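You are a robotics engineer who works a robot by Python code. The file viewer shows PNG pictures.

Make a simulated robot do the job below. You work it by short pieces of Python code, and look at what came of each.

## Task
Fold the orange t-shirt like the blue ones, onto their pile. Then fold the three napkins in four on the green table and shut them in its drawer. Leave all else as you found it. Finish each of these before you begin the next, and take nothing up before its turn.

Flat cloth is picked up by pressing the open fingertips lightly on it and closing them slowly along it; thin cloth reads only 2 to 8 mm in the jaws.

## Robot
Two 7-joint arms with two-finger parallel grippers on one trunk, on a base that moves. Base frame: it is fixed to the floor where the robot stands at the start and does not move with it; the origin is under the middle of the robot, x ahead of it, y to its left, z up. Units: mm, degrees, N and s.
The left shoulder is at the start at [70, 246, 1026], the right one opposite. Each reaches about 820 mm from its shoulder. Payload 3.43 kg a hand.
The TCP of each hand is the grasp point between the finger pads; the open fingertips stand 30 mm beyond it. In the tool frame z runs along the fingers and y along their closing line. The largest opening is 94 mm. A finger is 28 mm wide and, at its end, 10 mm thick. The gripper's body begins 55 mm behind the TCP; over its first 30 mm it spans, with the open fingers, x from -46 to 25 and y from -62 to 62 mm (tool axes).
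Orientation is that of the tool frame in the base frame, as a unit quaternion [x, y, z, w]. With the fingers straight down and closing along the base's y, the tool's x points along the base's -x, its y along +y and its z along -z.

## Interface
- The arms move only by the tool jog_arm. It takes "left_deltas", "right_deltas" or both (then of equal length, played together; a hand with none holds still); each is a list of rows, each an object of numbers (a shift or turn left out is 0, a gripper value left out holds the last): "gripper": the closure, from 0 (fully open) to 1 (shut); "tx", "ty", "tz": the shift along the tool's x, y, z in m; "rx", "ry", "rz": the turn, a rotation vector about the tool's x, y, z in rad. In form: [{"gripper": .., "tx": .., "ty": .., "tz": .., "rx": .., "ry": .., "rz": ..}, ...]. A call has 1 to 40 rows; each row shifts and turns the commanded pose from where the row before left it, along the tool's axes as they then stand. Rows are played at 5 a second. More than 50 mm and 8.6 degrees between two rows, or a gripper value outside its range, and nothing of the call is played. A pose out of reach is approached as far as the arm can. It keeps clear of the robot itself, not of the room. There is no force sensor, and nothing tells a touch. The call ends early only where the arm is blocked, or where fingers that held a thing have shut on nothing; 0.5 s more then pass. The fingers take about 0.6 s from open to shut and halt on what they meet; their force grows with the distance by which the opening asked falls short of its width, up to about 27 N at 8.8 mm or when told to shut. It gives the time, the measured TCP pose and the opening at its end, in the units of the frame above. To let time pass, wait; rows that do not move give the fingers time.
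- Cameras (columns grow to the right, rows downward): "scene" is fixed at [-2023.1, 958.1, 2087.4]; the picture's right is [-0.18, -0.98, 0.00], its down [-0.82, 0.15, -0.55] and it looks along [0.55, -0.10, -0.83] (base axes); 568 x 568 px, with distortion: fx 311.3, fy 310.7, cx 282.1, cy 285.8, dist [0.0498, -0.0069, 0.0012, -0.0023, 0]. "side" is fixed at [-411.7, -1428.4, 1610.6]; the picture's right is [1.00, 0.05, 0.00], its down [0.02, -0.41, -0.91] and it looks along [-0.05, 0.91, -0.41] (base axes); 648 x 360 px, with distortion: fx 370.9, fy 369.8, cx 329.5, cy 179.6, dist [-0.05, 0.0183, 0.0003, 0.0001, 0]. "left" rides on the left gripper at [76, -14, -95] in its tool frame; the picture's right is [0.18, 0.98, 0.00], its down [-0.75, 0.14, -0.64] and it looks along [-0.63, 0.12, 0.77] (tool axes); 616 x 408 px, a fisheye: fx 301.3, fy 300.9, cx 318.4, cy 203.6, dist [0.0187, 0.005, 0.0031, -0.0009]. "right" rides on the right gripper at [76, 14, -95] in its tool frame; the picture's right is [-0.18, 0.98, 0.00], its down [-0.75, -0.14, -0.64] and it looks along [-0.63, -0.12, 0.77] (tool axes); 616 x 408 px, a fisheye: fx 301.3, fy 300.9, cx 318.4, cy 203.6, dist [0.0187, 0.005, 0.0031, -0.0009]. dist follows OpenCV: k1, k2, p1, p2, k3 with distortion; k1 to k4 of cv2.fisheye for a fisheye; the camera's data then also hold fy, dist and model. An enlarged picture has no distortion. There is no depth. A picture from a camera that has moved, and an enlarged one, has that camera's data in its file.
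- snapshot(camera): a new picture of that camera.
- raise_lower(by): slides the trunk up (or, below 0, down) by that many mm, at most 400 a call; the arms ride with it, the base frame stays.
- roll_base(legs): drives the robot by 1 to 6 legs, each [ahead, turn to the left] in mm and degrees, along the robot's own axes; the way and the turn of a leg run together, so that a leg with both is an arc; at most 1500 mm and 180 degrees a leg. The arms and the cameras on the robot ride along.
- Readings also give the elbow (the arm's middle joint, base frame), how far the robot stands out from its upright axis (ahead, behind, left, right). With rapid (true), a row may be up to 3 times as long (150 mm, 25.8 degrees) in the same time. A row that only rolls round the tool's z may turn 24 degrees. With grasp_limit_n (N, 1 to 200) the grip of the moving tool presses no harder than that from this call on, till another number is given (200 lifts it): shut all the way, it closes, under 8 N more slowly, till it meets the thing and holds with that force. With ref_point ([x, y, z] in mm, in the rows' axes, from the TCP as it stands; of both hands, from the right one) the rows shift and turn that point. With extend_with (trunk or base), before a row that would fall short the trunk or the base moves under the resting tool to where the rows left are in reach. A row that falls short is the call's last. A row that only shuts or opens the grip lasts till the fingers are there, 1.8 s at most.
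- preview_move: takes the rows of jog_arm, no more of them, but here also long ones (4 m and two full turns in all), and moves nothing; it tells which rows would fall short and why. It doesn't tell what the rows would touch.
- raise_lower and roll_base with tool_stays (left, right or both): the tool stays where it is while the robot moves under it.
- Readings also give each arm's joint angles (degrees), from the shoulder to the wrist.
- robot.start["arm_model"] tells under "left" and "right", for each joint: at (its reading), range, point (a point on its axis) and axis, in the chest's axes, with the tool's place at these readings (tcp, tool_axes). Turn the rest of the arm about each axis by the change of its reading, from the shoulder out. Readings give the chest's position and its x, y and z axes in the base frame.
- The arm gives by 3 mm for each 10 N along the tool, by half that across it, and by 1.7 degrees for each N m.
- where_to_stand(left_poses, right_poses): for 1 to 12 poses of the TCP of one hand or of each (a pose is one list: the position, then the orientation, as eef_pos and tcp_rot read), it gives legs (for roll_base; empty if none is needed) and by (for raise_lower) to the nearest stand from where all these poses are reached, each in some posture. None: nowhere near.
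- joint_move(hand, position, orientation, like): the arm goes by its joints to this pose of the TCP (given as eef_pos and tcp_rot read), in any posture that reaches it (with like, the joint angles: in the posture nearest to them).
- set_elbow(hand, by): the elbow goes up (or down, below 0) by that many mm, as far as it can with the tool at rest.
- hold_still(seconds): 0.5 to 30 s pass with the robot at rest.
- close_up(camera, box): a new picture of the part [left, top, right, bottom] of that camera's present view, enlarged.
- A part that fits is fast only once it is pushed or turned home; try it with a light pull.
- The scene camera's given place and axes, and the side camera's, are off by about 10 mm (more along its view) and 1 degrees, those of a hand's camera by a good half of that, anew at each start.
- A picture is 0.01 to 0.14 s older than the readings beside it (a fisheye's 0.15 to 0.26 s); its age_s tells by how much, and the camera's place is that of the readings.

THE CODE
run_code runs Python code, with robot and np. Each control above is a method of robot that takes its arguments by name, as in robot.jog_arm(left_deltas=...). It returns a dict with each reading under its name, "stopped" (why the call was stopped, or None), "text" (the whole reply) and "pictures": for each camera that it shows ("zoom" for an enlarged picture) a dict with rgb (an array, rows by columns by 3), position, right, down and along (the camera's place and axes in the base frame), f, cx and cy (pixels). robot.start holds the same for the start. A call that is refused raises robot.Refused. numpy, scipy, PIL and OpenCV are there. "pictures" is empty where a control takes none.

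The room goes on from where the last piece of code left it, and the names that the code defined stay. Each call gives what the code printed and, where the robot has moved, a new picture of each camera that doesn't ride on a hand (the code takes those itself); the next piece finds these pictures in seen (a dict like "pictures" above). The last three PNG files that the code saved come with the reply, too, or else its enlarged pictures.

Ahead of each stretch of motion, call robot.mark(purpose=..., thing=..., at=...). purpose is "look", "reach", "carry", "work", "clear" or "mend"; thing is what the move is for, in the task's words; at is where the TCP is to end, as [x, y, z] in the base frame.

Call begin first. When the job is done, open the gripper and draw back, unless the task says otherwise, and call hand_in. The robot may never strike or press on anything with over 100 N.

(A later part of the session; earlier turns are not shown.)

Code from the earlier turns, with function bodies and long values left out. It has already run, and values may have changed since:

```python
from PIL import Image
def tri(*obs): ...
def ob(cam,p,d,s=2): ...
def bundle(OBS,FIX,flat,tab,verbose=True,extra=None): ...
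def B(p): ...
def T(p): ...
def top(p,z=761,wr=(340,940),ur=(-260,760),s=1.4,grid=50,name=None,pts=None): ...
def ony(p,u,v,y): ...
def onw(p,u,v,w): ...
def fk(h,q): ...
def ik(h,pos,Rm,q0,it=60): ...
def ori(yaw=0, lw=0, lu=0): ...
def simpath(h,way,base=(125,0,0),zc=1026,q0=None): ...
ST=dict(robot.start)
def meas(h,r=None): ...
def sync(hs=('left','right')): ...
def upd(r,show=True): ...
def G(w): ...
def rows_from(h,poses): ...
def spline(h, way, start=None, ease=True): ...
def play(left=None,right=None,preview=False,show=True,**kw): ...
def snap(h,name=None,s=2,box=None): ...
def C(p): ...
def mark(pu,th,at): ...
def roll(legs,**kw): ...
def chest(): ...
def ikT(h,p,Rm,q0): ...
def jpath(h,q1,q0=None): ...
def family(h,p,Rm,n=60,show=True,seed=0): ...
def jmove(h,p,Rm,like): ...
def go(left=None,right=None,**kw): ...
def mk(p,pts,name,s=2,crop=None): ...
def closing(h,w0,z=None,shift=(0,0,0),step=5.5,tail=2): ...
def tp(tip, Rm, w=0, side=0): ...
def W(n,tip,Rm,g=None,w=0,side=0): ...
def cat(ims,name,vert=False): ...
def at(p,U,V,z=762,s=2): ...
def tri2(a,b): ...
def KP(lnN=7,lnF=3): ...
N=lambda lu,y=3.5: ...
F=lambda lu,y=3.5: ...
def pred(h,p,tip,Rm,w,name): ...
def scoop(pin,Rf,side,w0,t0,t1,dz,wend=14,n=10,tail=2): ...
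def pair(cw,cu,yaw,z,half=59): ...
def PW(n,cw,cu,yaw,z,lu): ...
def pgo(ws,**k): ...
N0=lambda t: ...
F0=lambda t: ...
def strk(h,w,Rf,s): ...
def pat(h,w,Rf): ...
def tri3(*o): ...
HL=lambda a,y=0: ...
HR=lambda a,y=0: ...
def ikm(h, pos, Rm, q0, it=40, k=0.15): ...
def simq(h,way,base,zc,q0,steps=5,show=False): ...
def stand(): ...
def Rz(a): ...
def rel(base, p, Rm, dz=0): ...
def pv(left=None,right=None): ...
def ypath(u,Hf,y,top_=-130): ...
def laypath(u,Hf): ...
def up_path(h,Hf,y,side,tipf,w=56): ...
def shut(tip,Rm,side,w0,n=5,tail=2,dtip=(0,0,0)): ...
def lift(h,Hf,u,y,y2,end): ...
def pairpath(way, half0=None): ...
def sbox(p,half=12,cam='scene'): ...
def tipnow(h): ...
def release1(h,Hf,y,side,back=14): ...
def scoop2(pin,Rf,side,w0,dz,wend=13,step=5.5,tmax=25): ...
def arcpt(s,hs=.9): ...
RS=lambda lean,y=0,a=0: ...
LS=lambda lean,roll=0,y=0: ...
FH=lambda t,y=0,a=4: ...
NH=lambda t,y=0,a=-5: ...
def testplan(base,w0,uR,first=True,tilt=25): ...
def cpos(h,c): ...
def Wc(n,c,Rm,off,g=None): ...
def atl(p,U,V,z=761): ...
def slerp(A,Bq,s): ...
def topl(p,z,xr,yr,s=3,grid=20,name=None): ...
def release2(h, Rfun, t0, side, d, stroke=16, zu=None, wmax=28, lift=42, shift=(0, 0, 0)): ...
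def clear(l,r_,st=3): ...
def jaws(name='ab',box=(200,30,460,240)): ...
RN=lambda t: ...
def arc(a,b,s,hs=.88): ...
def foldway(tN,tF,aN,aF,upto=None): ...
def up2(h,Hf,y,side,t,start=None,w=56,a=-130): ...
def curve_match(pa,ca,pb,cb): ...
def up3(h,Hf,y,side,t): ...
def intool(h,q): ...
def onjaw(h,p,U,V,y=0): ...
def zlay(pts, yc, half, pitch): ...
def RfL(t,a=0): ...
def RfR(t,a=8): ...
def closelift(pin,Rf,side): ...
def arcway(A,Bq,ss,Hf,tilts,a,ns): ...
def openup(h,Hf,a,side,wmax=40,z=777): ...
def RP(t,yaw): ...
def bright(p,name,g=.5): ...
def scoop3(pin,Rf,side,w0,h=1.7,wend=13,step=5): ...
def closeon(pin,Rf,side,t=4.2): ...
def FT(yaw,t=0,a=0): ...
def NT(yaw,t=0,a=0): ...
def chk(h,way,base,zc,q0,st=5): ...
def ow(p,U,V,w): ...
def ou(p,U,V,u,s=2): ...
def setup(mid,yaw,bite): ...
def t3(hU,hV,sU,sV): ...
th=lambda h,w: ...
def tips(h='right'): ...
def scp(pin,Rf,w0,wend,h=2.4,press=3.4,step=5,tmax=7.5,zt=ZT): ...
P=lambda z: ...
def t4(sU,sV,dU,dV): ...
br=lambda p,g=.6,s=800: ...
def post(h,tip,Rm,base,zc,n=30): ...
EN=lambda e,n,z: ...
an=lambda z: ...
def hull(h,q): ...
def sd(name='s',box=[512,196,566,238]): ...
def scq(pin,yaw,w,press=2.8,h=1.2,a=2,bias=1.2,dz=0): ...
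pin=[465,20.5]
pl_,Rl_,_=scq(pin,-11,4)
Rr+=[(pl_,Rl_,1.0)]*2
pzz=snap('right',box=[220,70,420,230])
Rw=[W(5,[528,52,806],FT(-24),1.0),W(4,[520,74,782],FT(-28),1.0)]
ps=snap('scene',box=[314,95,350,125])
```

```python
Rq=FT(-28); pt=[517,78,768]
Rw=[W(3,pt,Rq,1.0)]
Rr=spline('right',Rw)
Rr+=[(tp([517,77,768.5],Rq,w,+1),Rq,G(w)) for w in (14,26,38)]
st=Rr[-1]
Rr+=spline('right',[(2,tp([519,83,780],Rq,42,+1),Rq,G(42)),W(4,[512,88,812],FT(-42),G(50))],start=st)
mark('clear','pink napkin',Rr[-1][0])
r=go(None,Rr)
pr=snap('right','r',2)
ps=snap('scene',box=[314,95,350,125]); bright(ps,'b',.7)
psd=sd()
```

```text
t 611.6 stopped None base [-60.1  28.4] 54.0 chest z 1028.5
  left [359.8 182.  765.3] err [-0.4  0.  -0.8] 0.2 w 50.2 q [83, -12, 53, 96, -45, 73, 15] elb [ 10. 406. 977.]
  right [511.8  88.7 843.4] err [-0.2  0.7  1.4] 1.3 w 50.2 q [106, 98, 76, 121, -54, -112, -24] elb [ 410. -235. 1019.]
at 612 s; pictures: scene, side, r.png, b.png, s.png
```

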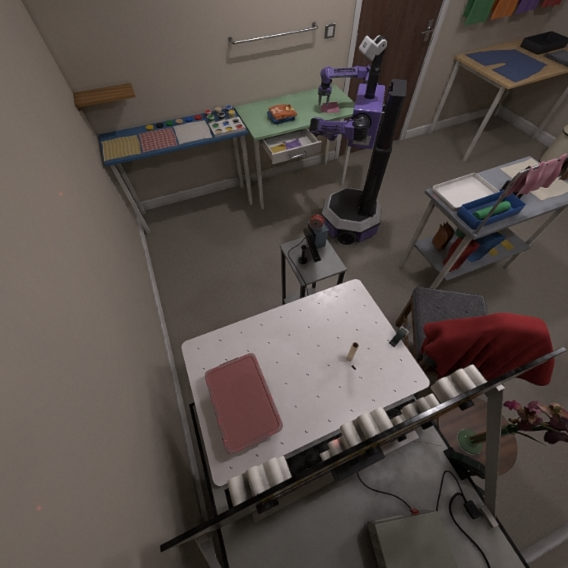

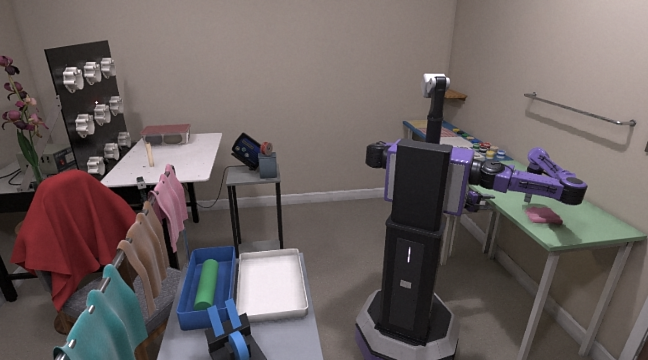

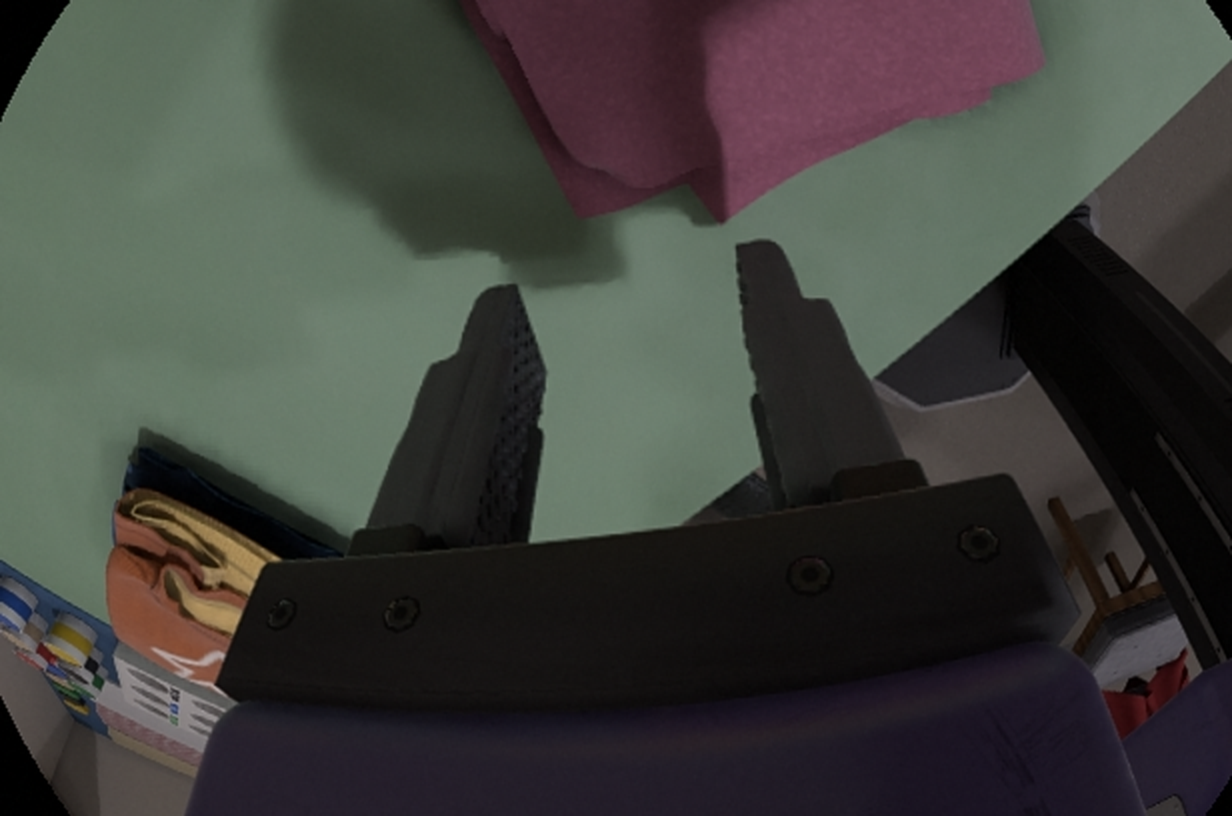

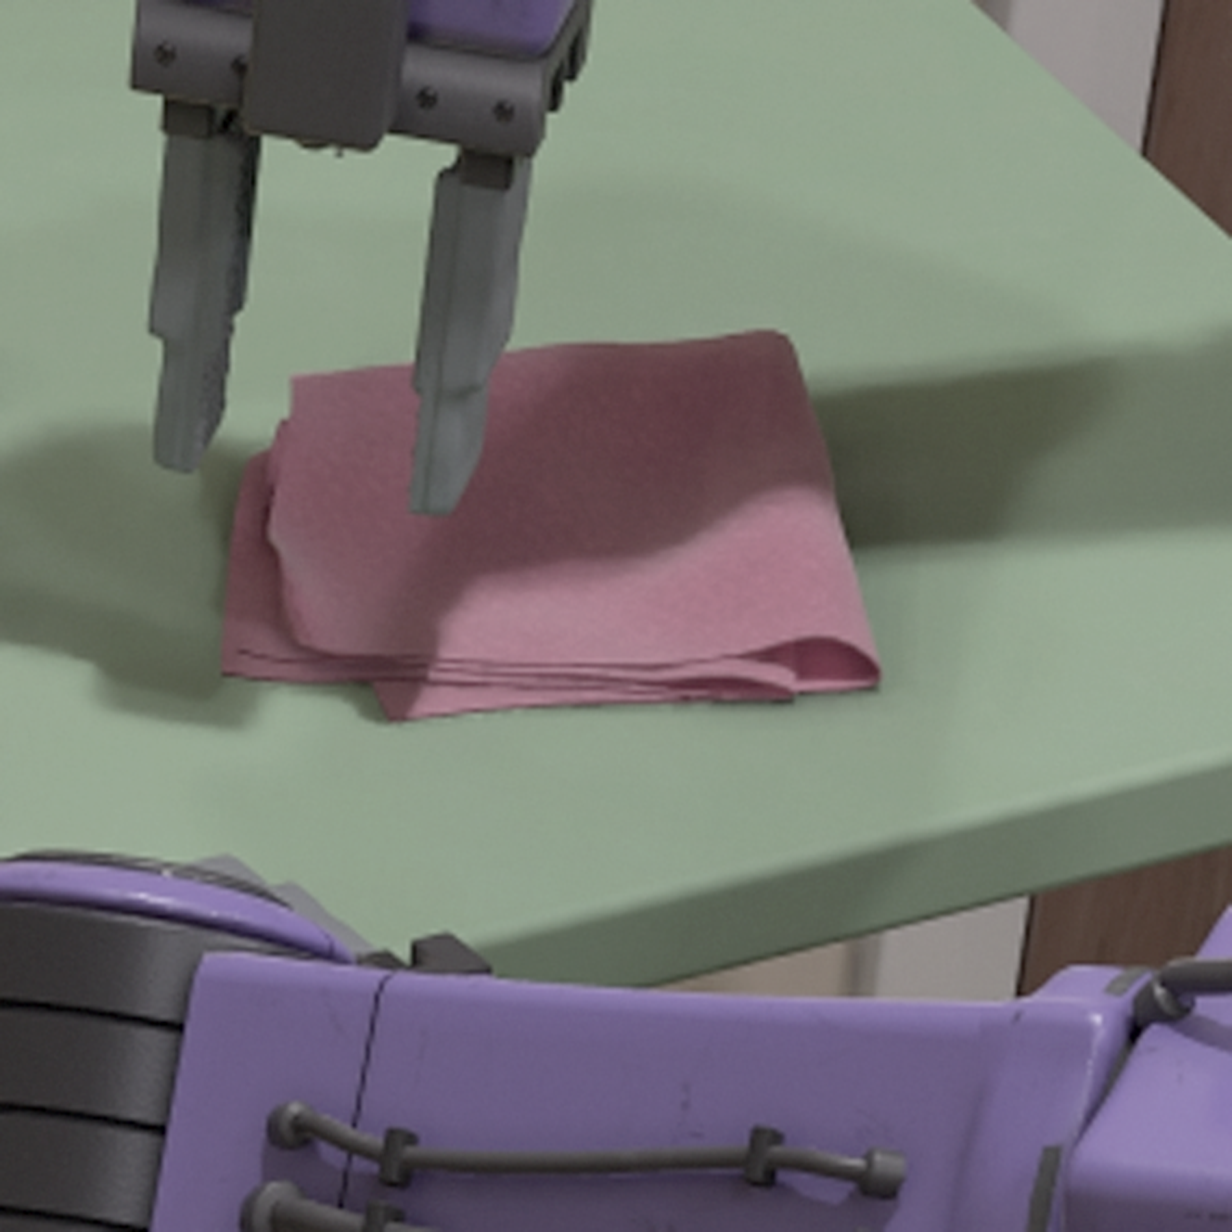

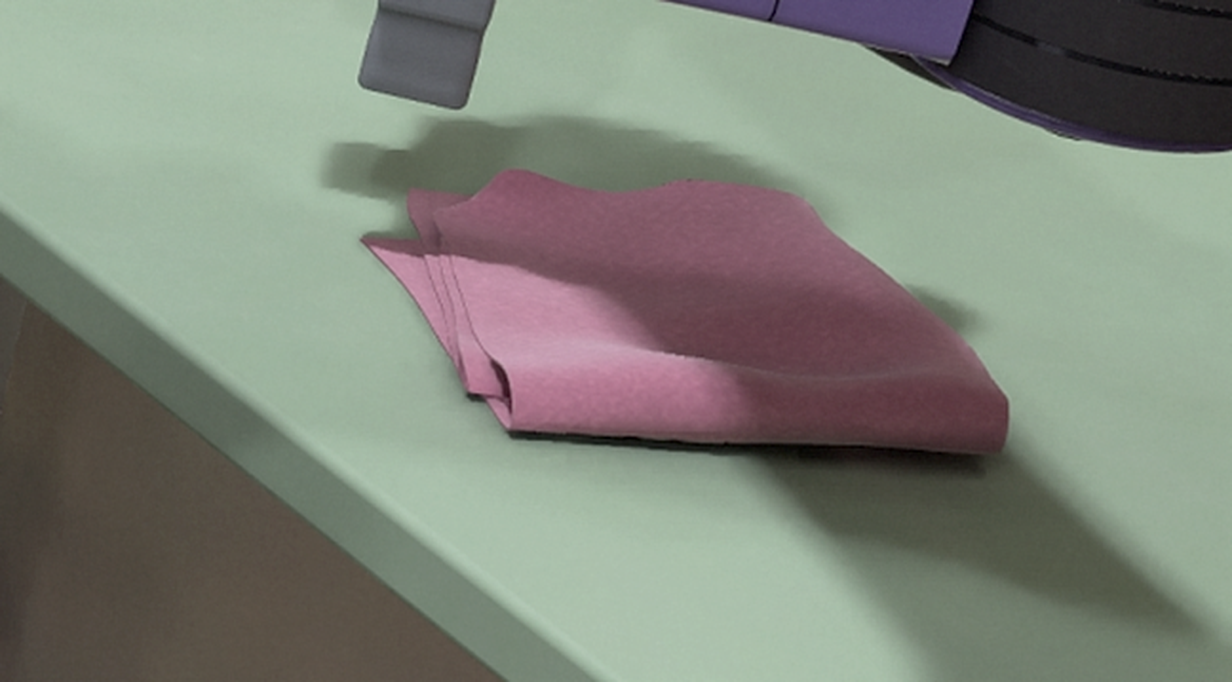

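```python
pzz=snap('right',box=[230,0,390,130]); bright(pzz,'z',.6)
im=top(C(pzz),762,(460,600),(0,140),8,10)
a=np.asarray(im).astype(float); Image.fromarray((255*(a/255)**.6).astype(np.uint8)).save('t1.png')
top(C(ps),765,(420,680),(-120,140),4,20,'t2')
```

```text
at 612 s; pictures: z.png, t1.png, t2.png
```

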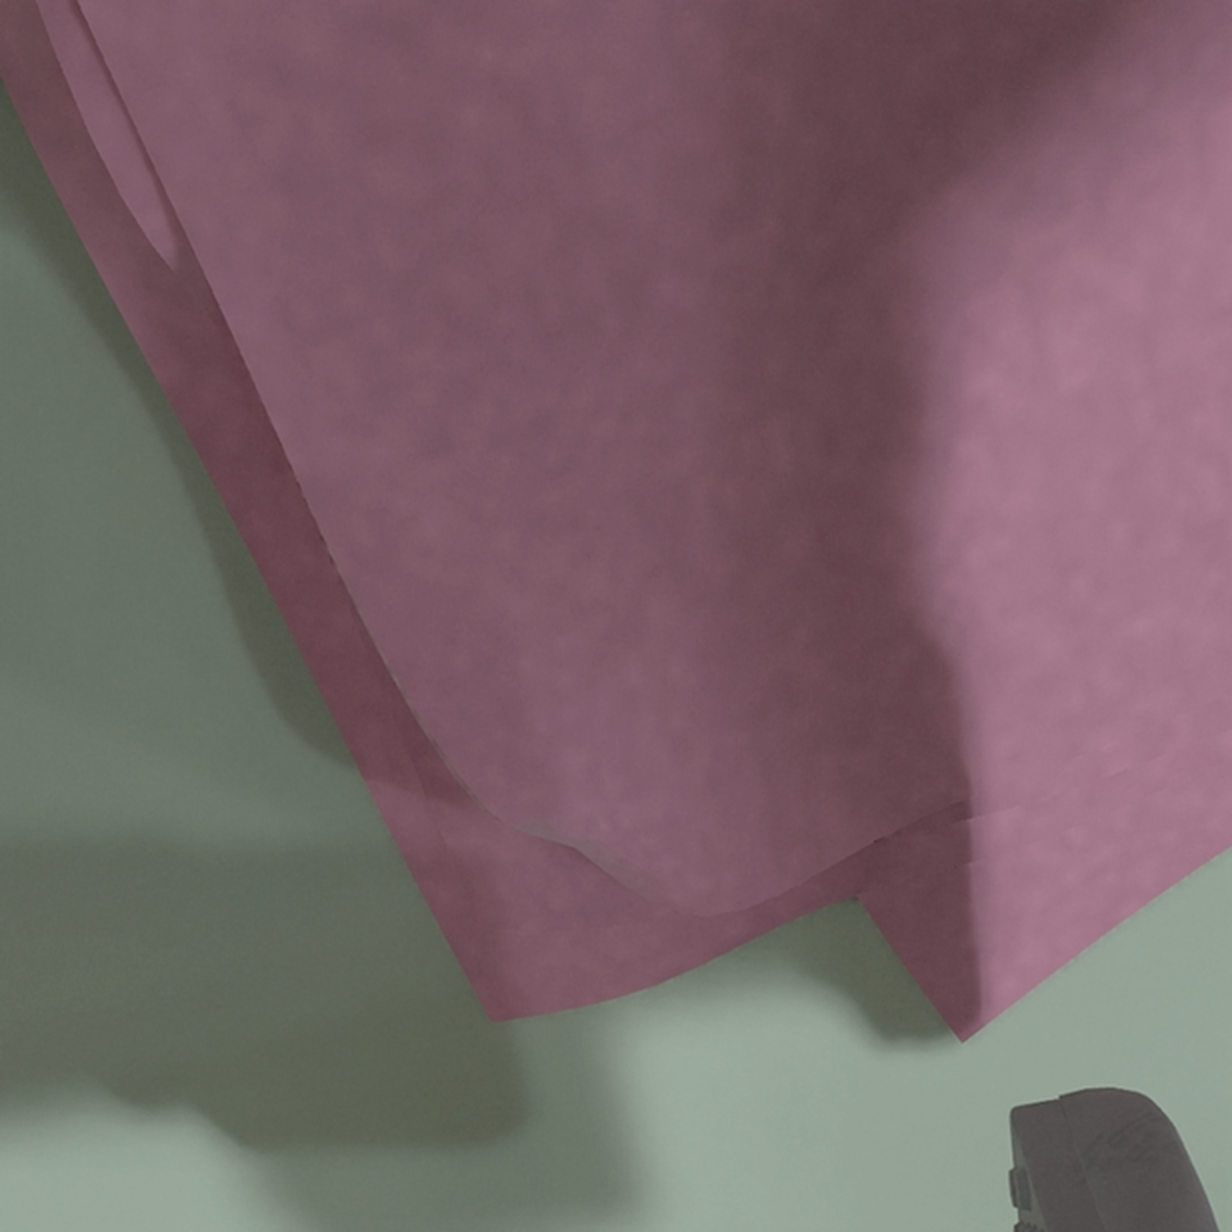

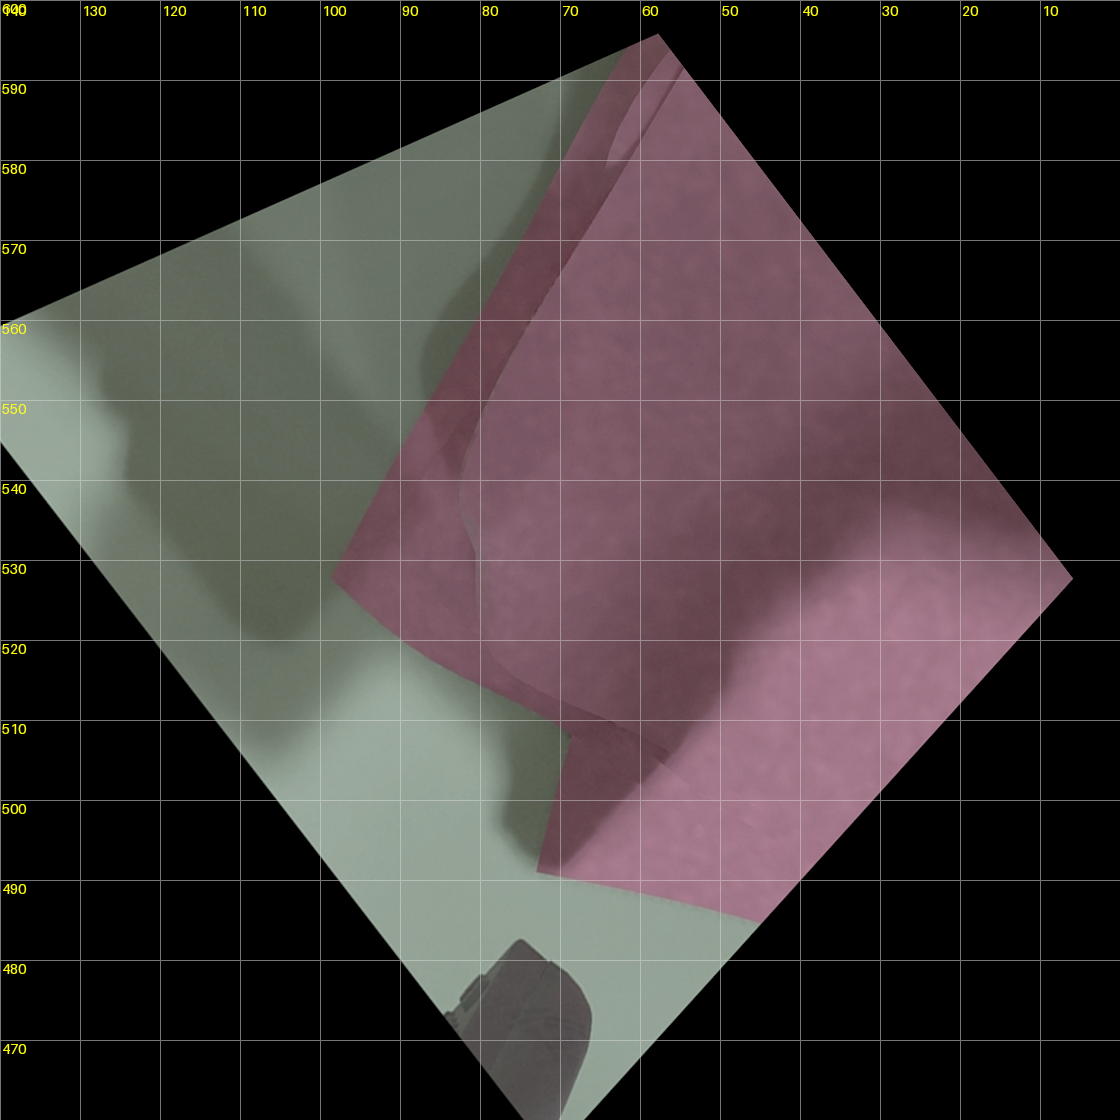

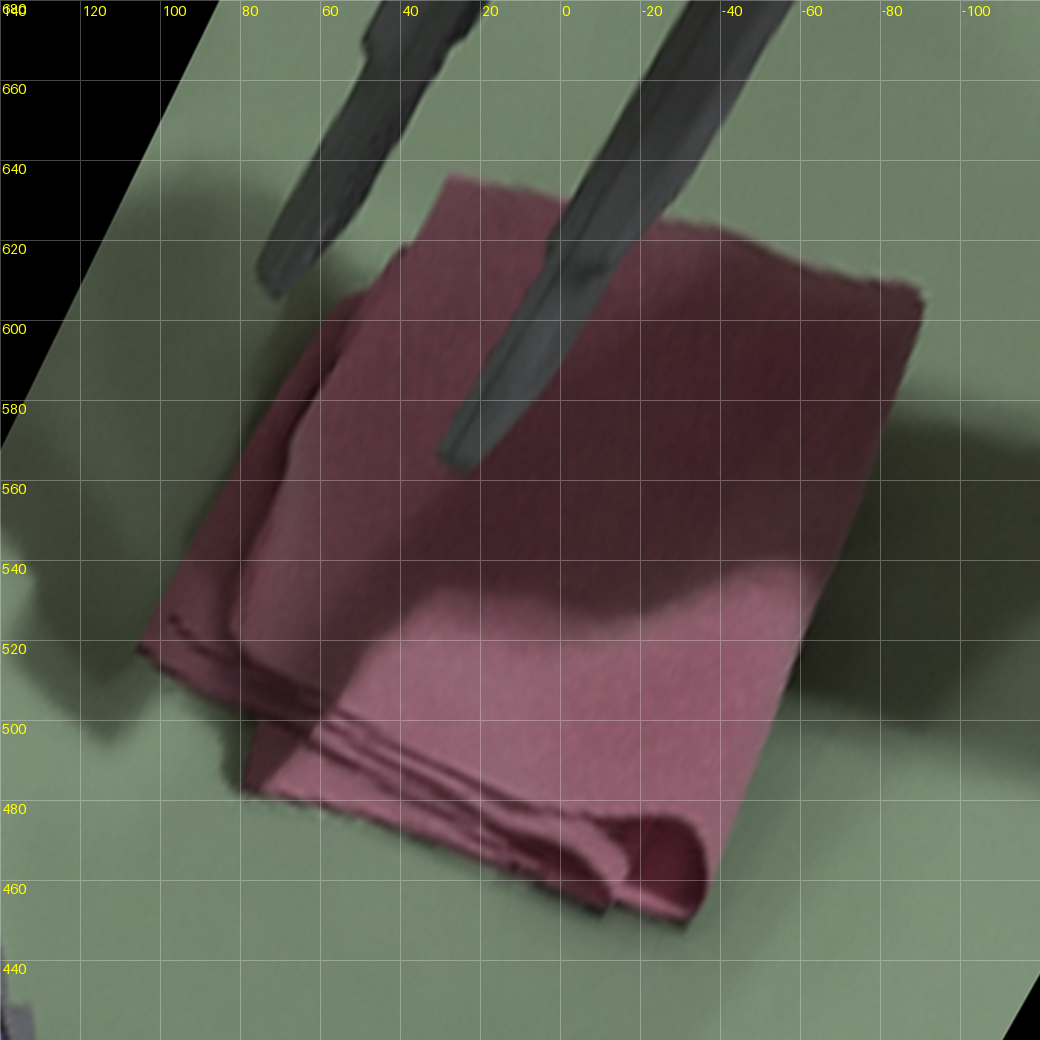

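```python
Rj=FT(-48,1,3); an=[518.6,95.2]
Rw=[(6,tp([*an,765.5],Rj,36,-1),Rj,G(36))]
mark('mend','pink napkin',Rw[-1][1])
r=go(None,spline('right',Rw))
print(tips('right'))
pzz=snap('right',box=[220,70,420,230]); bright(pzz,'z',.6)
pc,Rm=meas('right'); w_=ST['right_gripper_width']
pts=[pc+Rm@[x,y,30] for x in(-14,14) for y in(-w_/2-10,-w_/2,w_/2,w_/2+10)]
im=top(C(pzz),762,(460,560),(35,135),10,10,pts=pts)
a=np.asarray(im).astype(float); Image.fromarray((255*(a/255)**.6).astype(np.uint8)).save('t1.png')
```

```text
t 613.1 stopped None base [-60.1  28.4] 54.0 chest z 1028.5
  left [359.8 182.1 765.3] err [-0.4  0.1 -0.8] 0.2 w 50.2 q [83, -12, 53, 96, -45, 73, 15] elb [ 10. 406. 977.]
  right [506.3  84.1 796.9] err [-0.3  1.7  1.1] 1.3 w 36.2 q [104, 99, 70, 120, -61, -101, -26] elb [ 404. -241. 1014.]
(array([518.4,  97.7, 767. ]), array([487.9,  70. , 767. ]))
at 613 s; pictures: scene, side, z.png, t1.png
```

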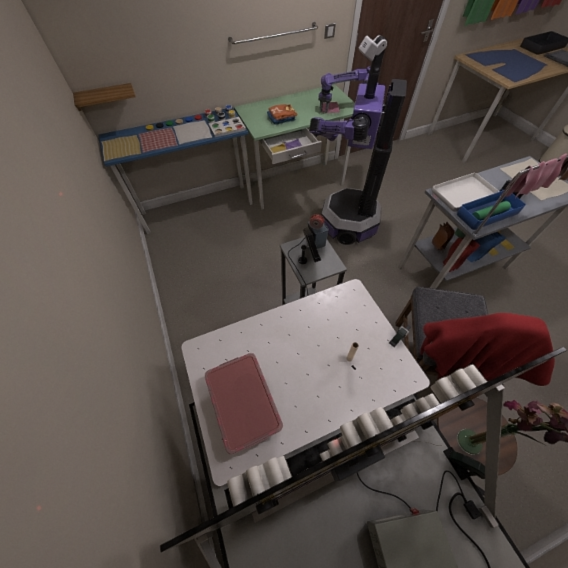

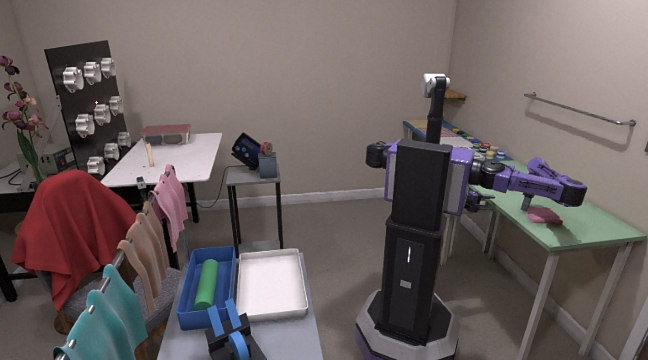

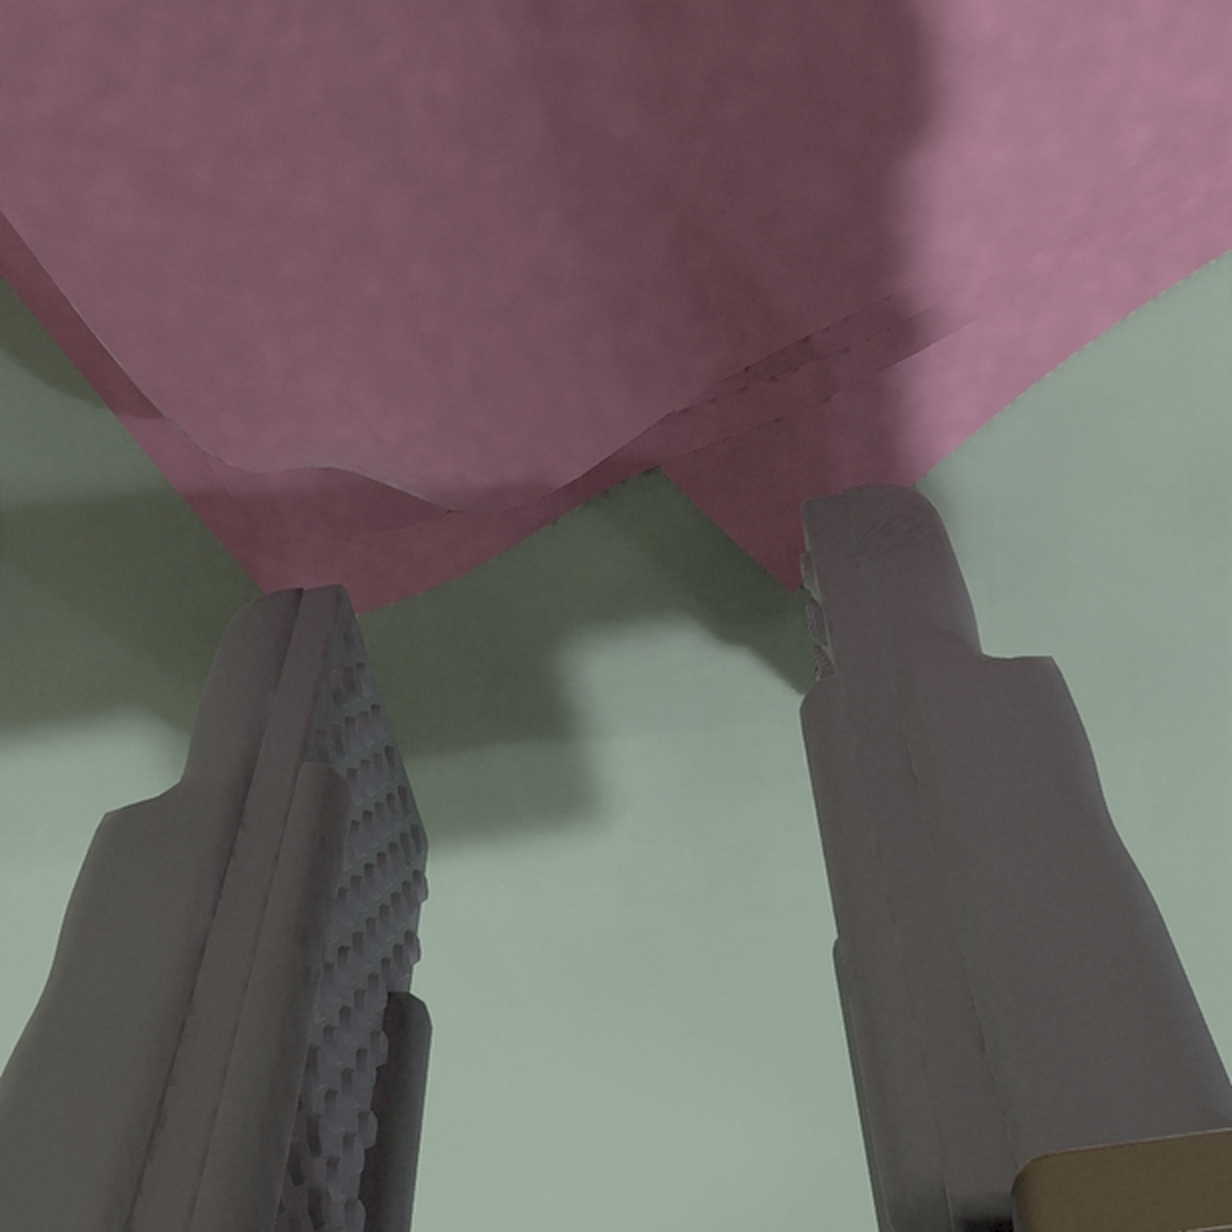

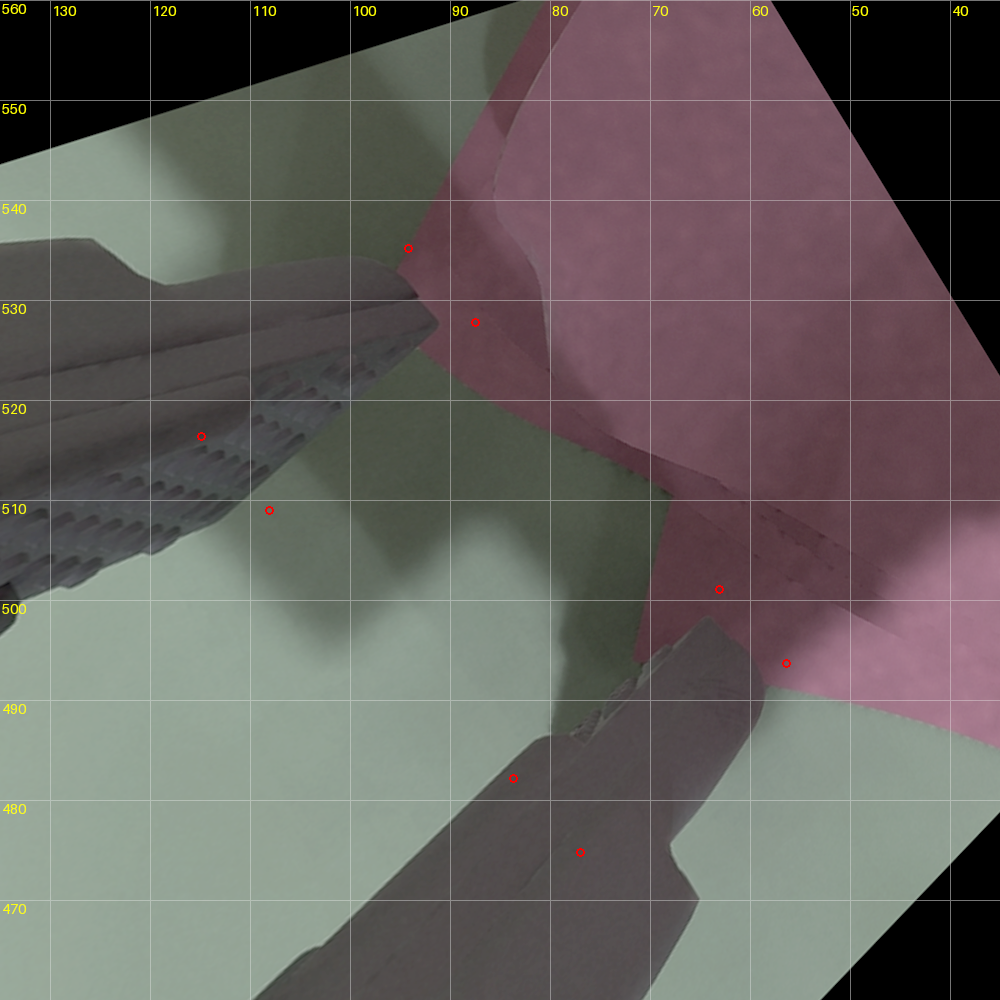

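```python
an=[519.2,94.4]
Rr=spline('right',[(2,tp([*an,758.4],Rj,36,-1),Rj,G(36))])+[(tp([*an,758.4],Rj,w,-1),Rj,G(w)) for w in (36,32,28,24,20,16.5,13)]
r=go(None,Rr)
print(tips('right'))
pzz=snap('right',box=[220,70,420,230]); bright(pzz,'z',.6)
ps=snap('scene',box=[314,95,350,125]); bright(ps,'b',.7)
psd=sd()
```

```text
t 615.3 stopped None base [-60.1  28.4] 54.0 chest z 1028.5
  left [359.  181.9 765.9] err [-1.1 -0.1 -0.2] 0.3 w 50.2 q [83, -12, 53, 96, -45, 73, 15] elb [ 10. 406. 977.]
  right [514.7  90.7 792.4] err [-1.1  1.5  3.9] 1.2 w 12.5 q [104, 97, 69, 118, -61, -99, -27] elb [ 411. -233. 1017.]
(array([518.1,  96.3, 762.5]), array([505.1,  84.6, 762.4]))
at 615 s; pictures: scene, side, z.png, b.png, s.png
```

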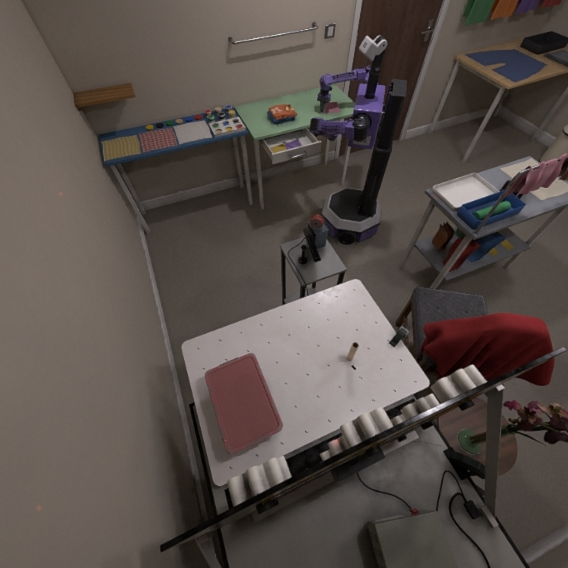

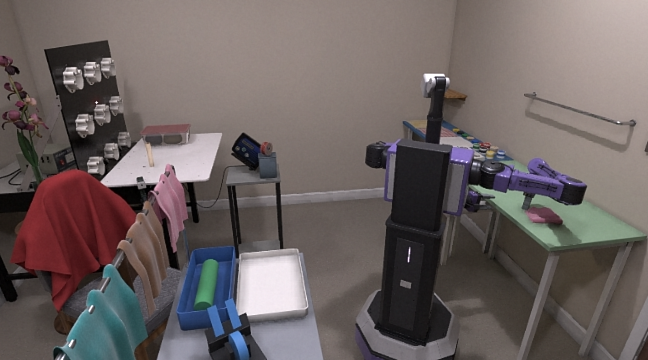

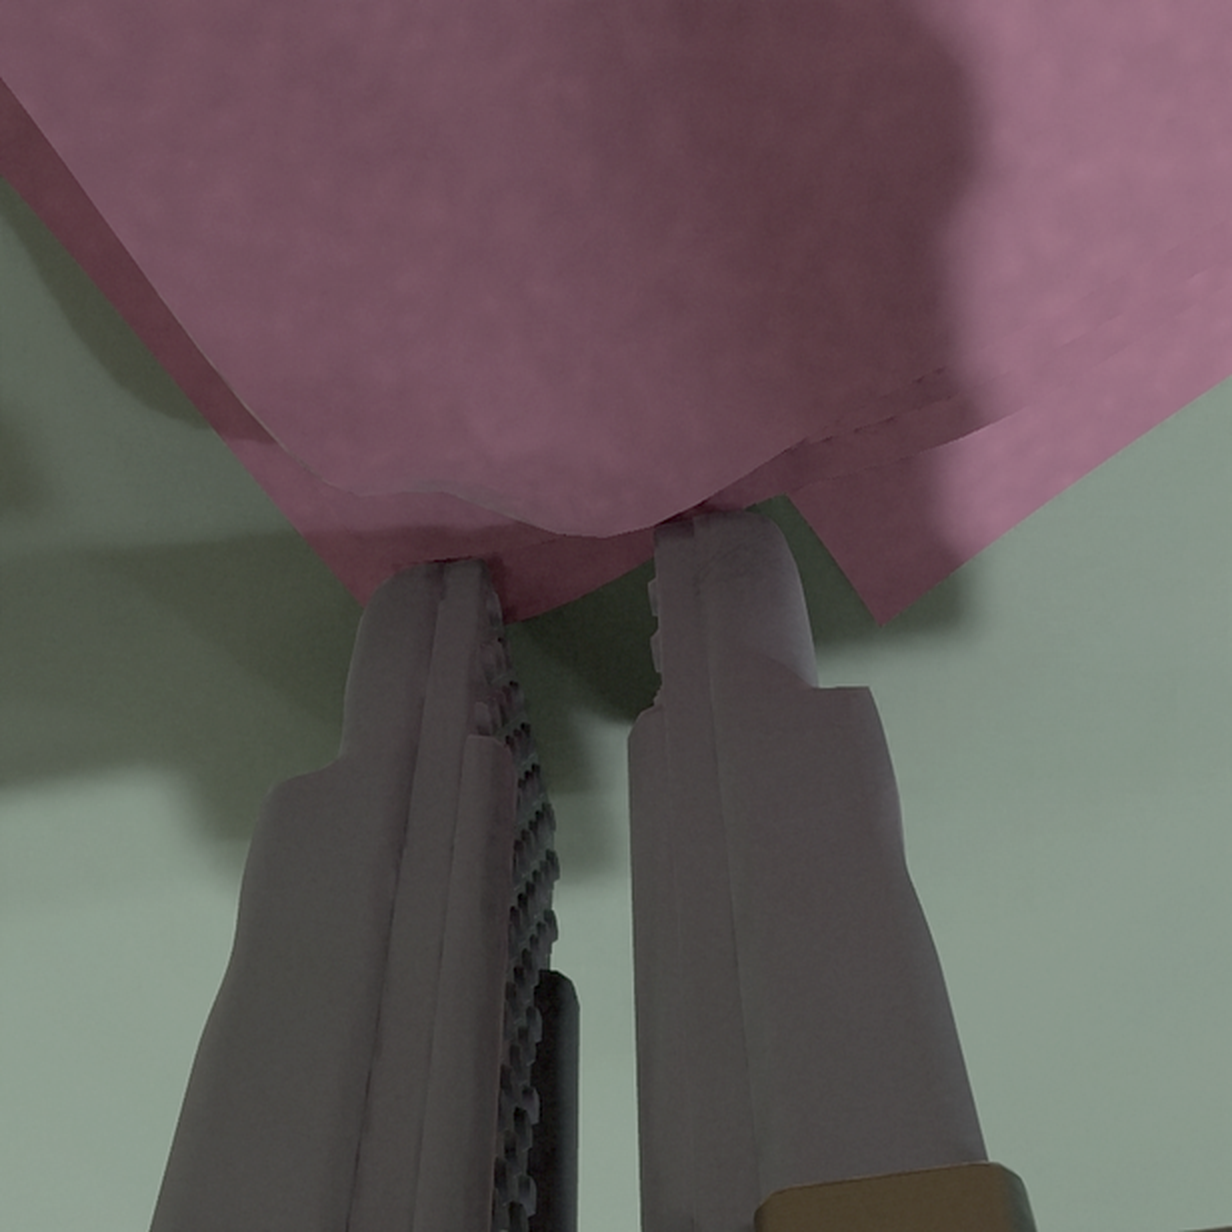

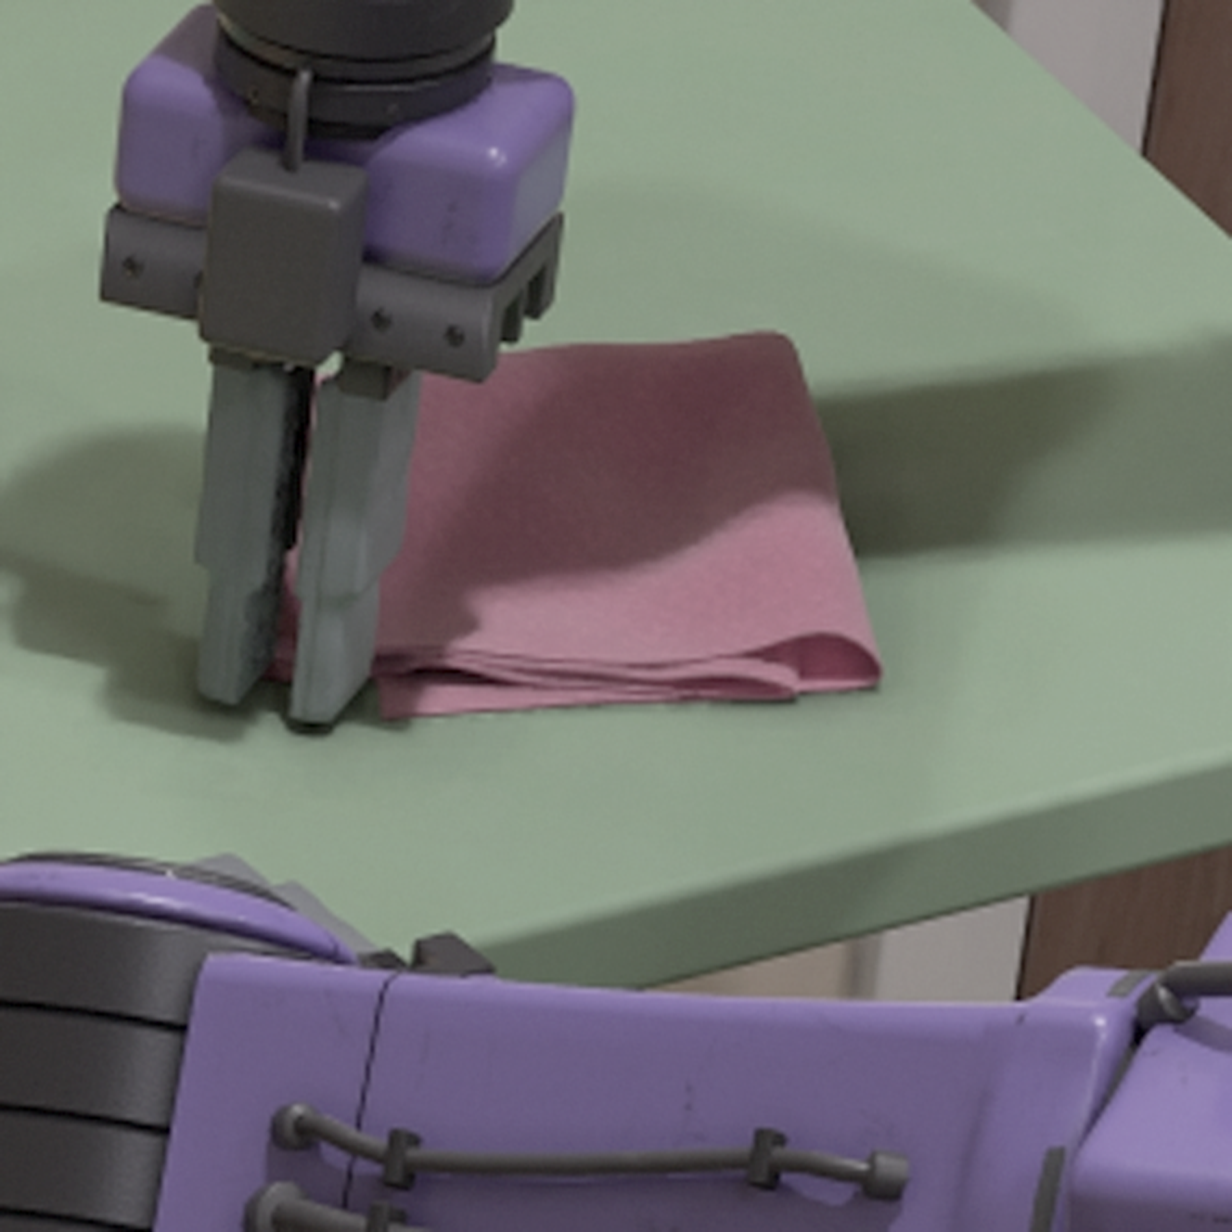

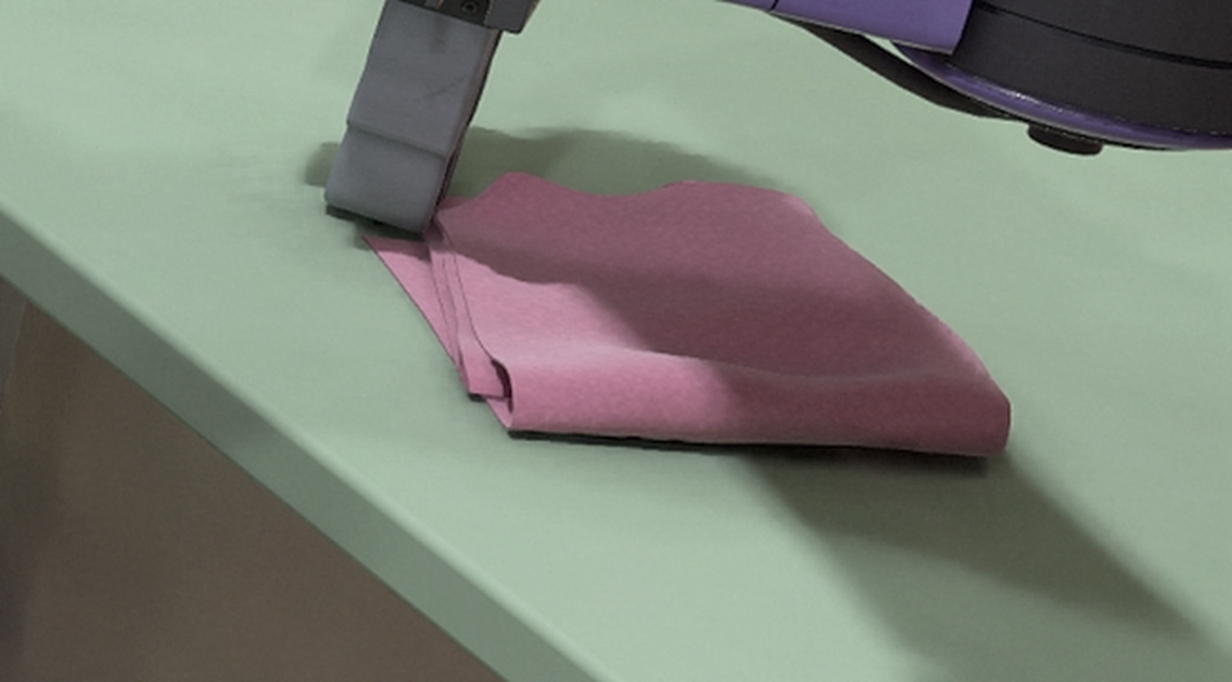

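```python
d_=np.array([.743,.669]); an2=np.array(an)+3.5*d_
def jt(w,z):
    Rm=FT(-48,1-np.degrees(np.arctan(.75/(w+5))),-.3); return (tp([*an2,z],Rm,w,-1),Rm,G(w))
Rr=spline('right',[(2,tp([*an,766.5],Rj,13,-1),Rj,G(13)),(3,*jt(34.5,766.5)),(2,*jt(34.5,758.6))])
Rr+=[jt(w,758.6) for w in (34.5,31,27.5,24)]
r=go(None,Rr)
print(tips('right'))
pzz=snap('right',box=[220,70,420,230]); bright(pzz,'z',.6)
ps=snap('scene',box=[314,95,350,125]); bright(ps,'b',.7)
```

```text
t 618.1 stopped None base [-60.1  28.4] 54.0 chest z 1028.5
  left [359.1 181.8 765.8] err [-1.  -0.2 -0.3] 0.1 w 50.2 q [83, -12, 53, 96, -45, 73, 15] elb [ 10. 406. 977.]
  right [511.8  90.1 791.8] err [-0.8  1.5  3.3] 1.2 w 23.7 q [104, 97, 69, 120, -65, -100, -24] elb [ 411. -232. 1017.]
(array([520.9,  98.7, 762.1]), array([499.6,  79.5, 761.4]))
at 618 s; pictures: scene, side, z.png, b.png
```

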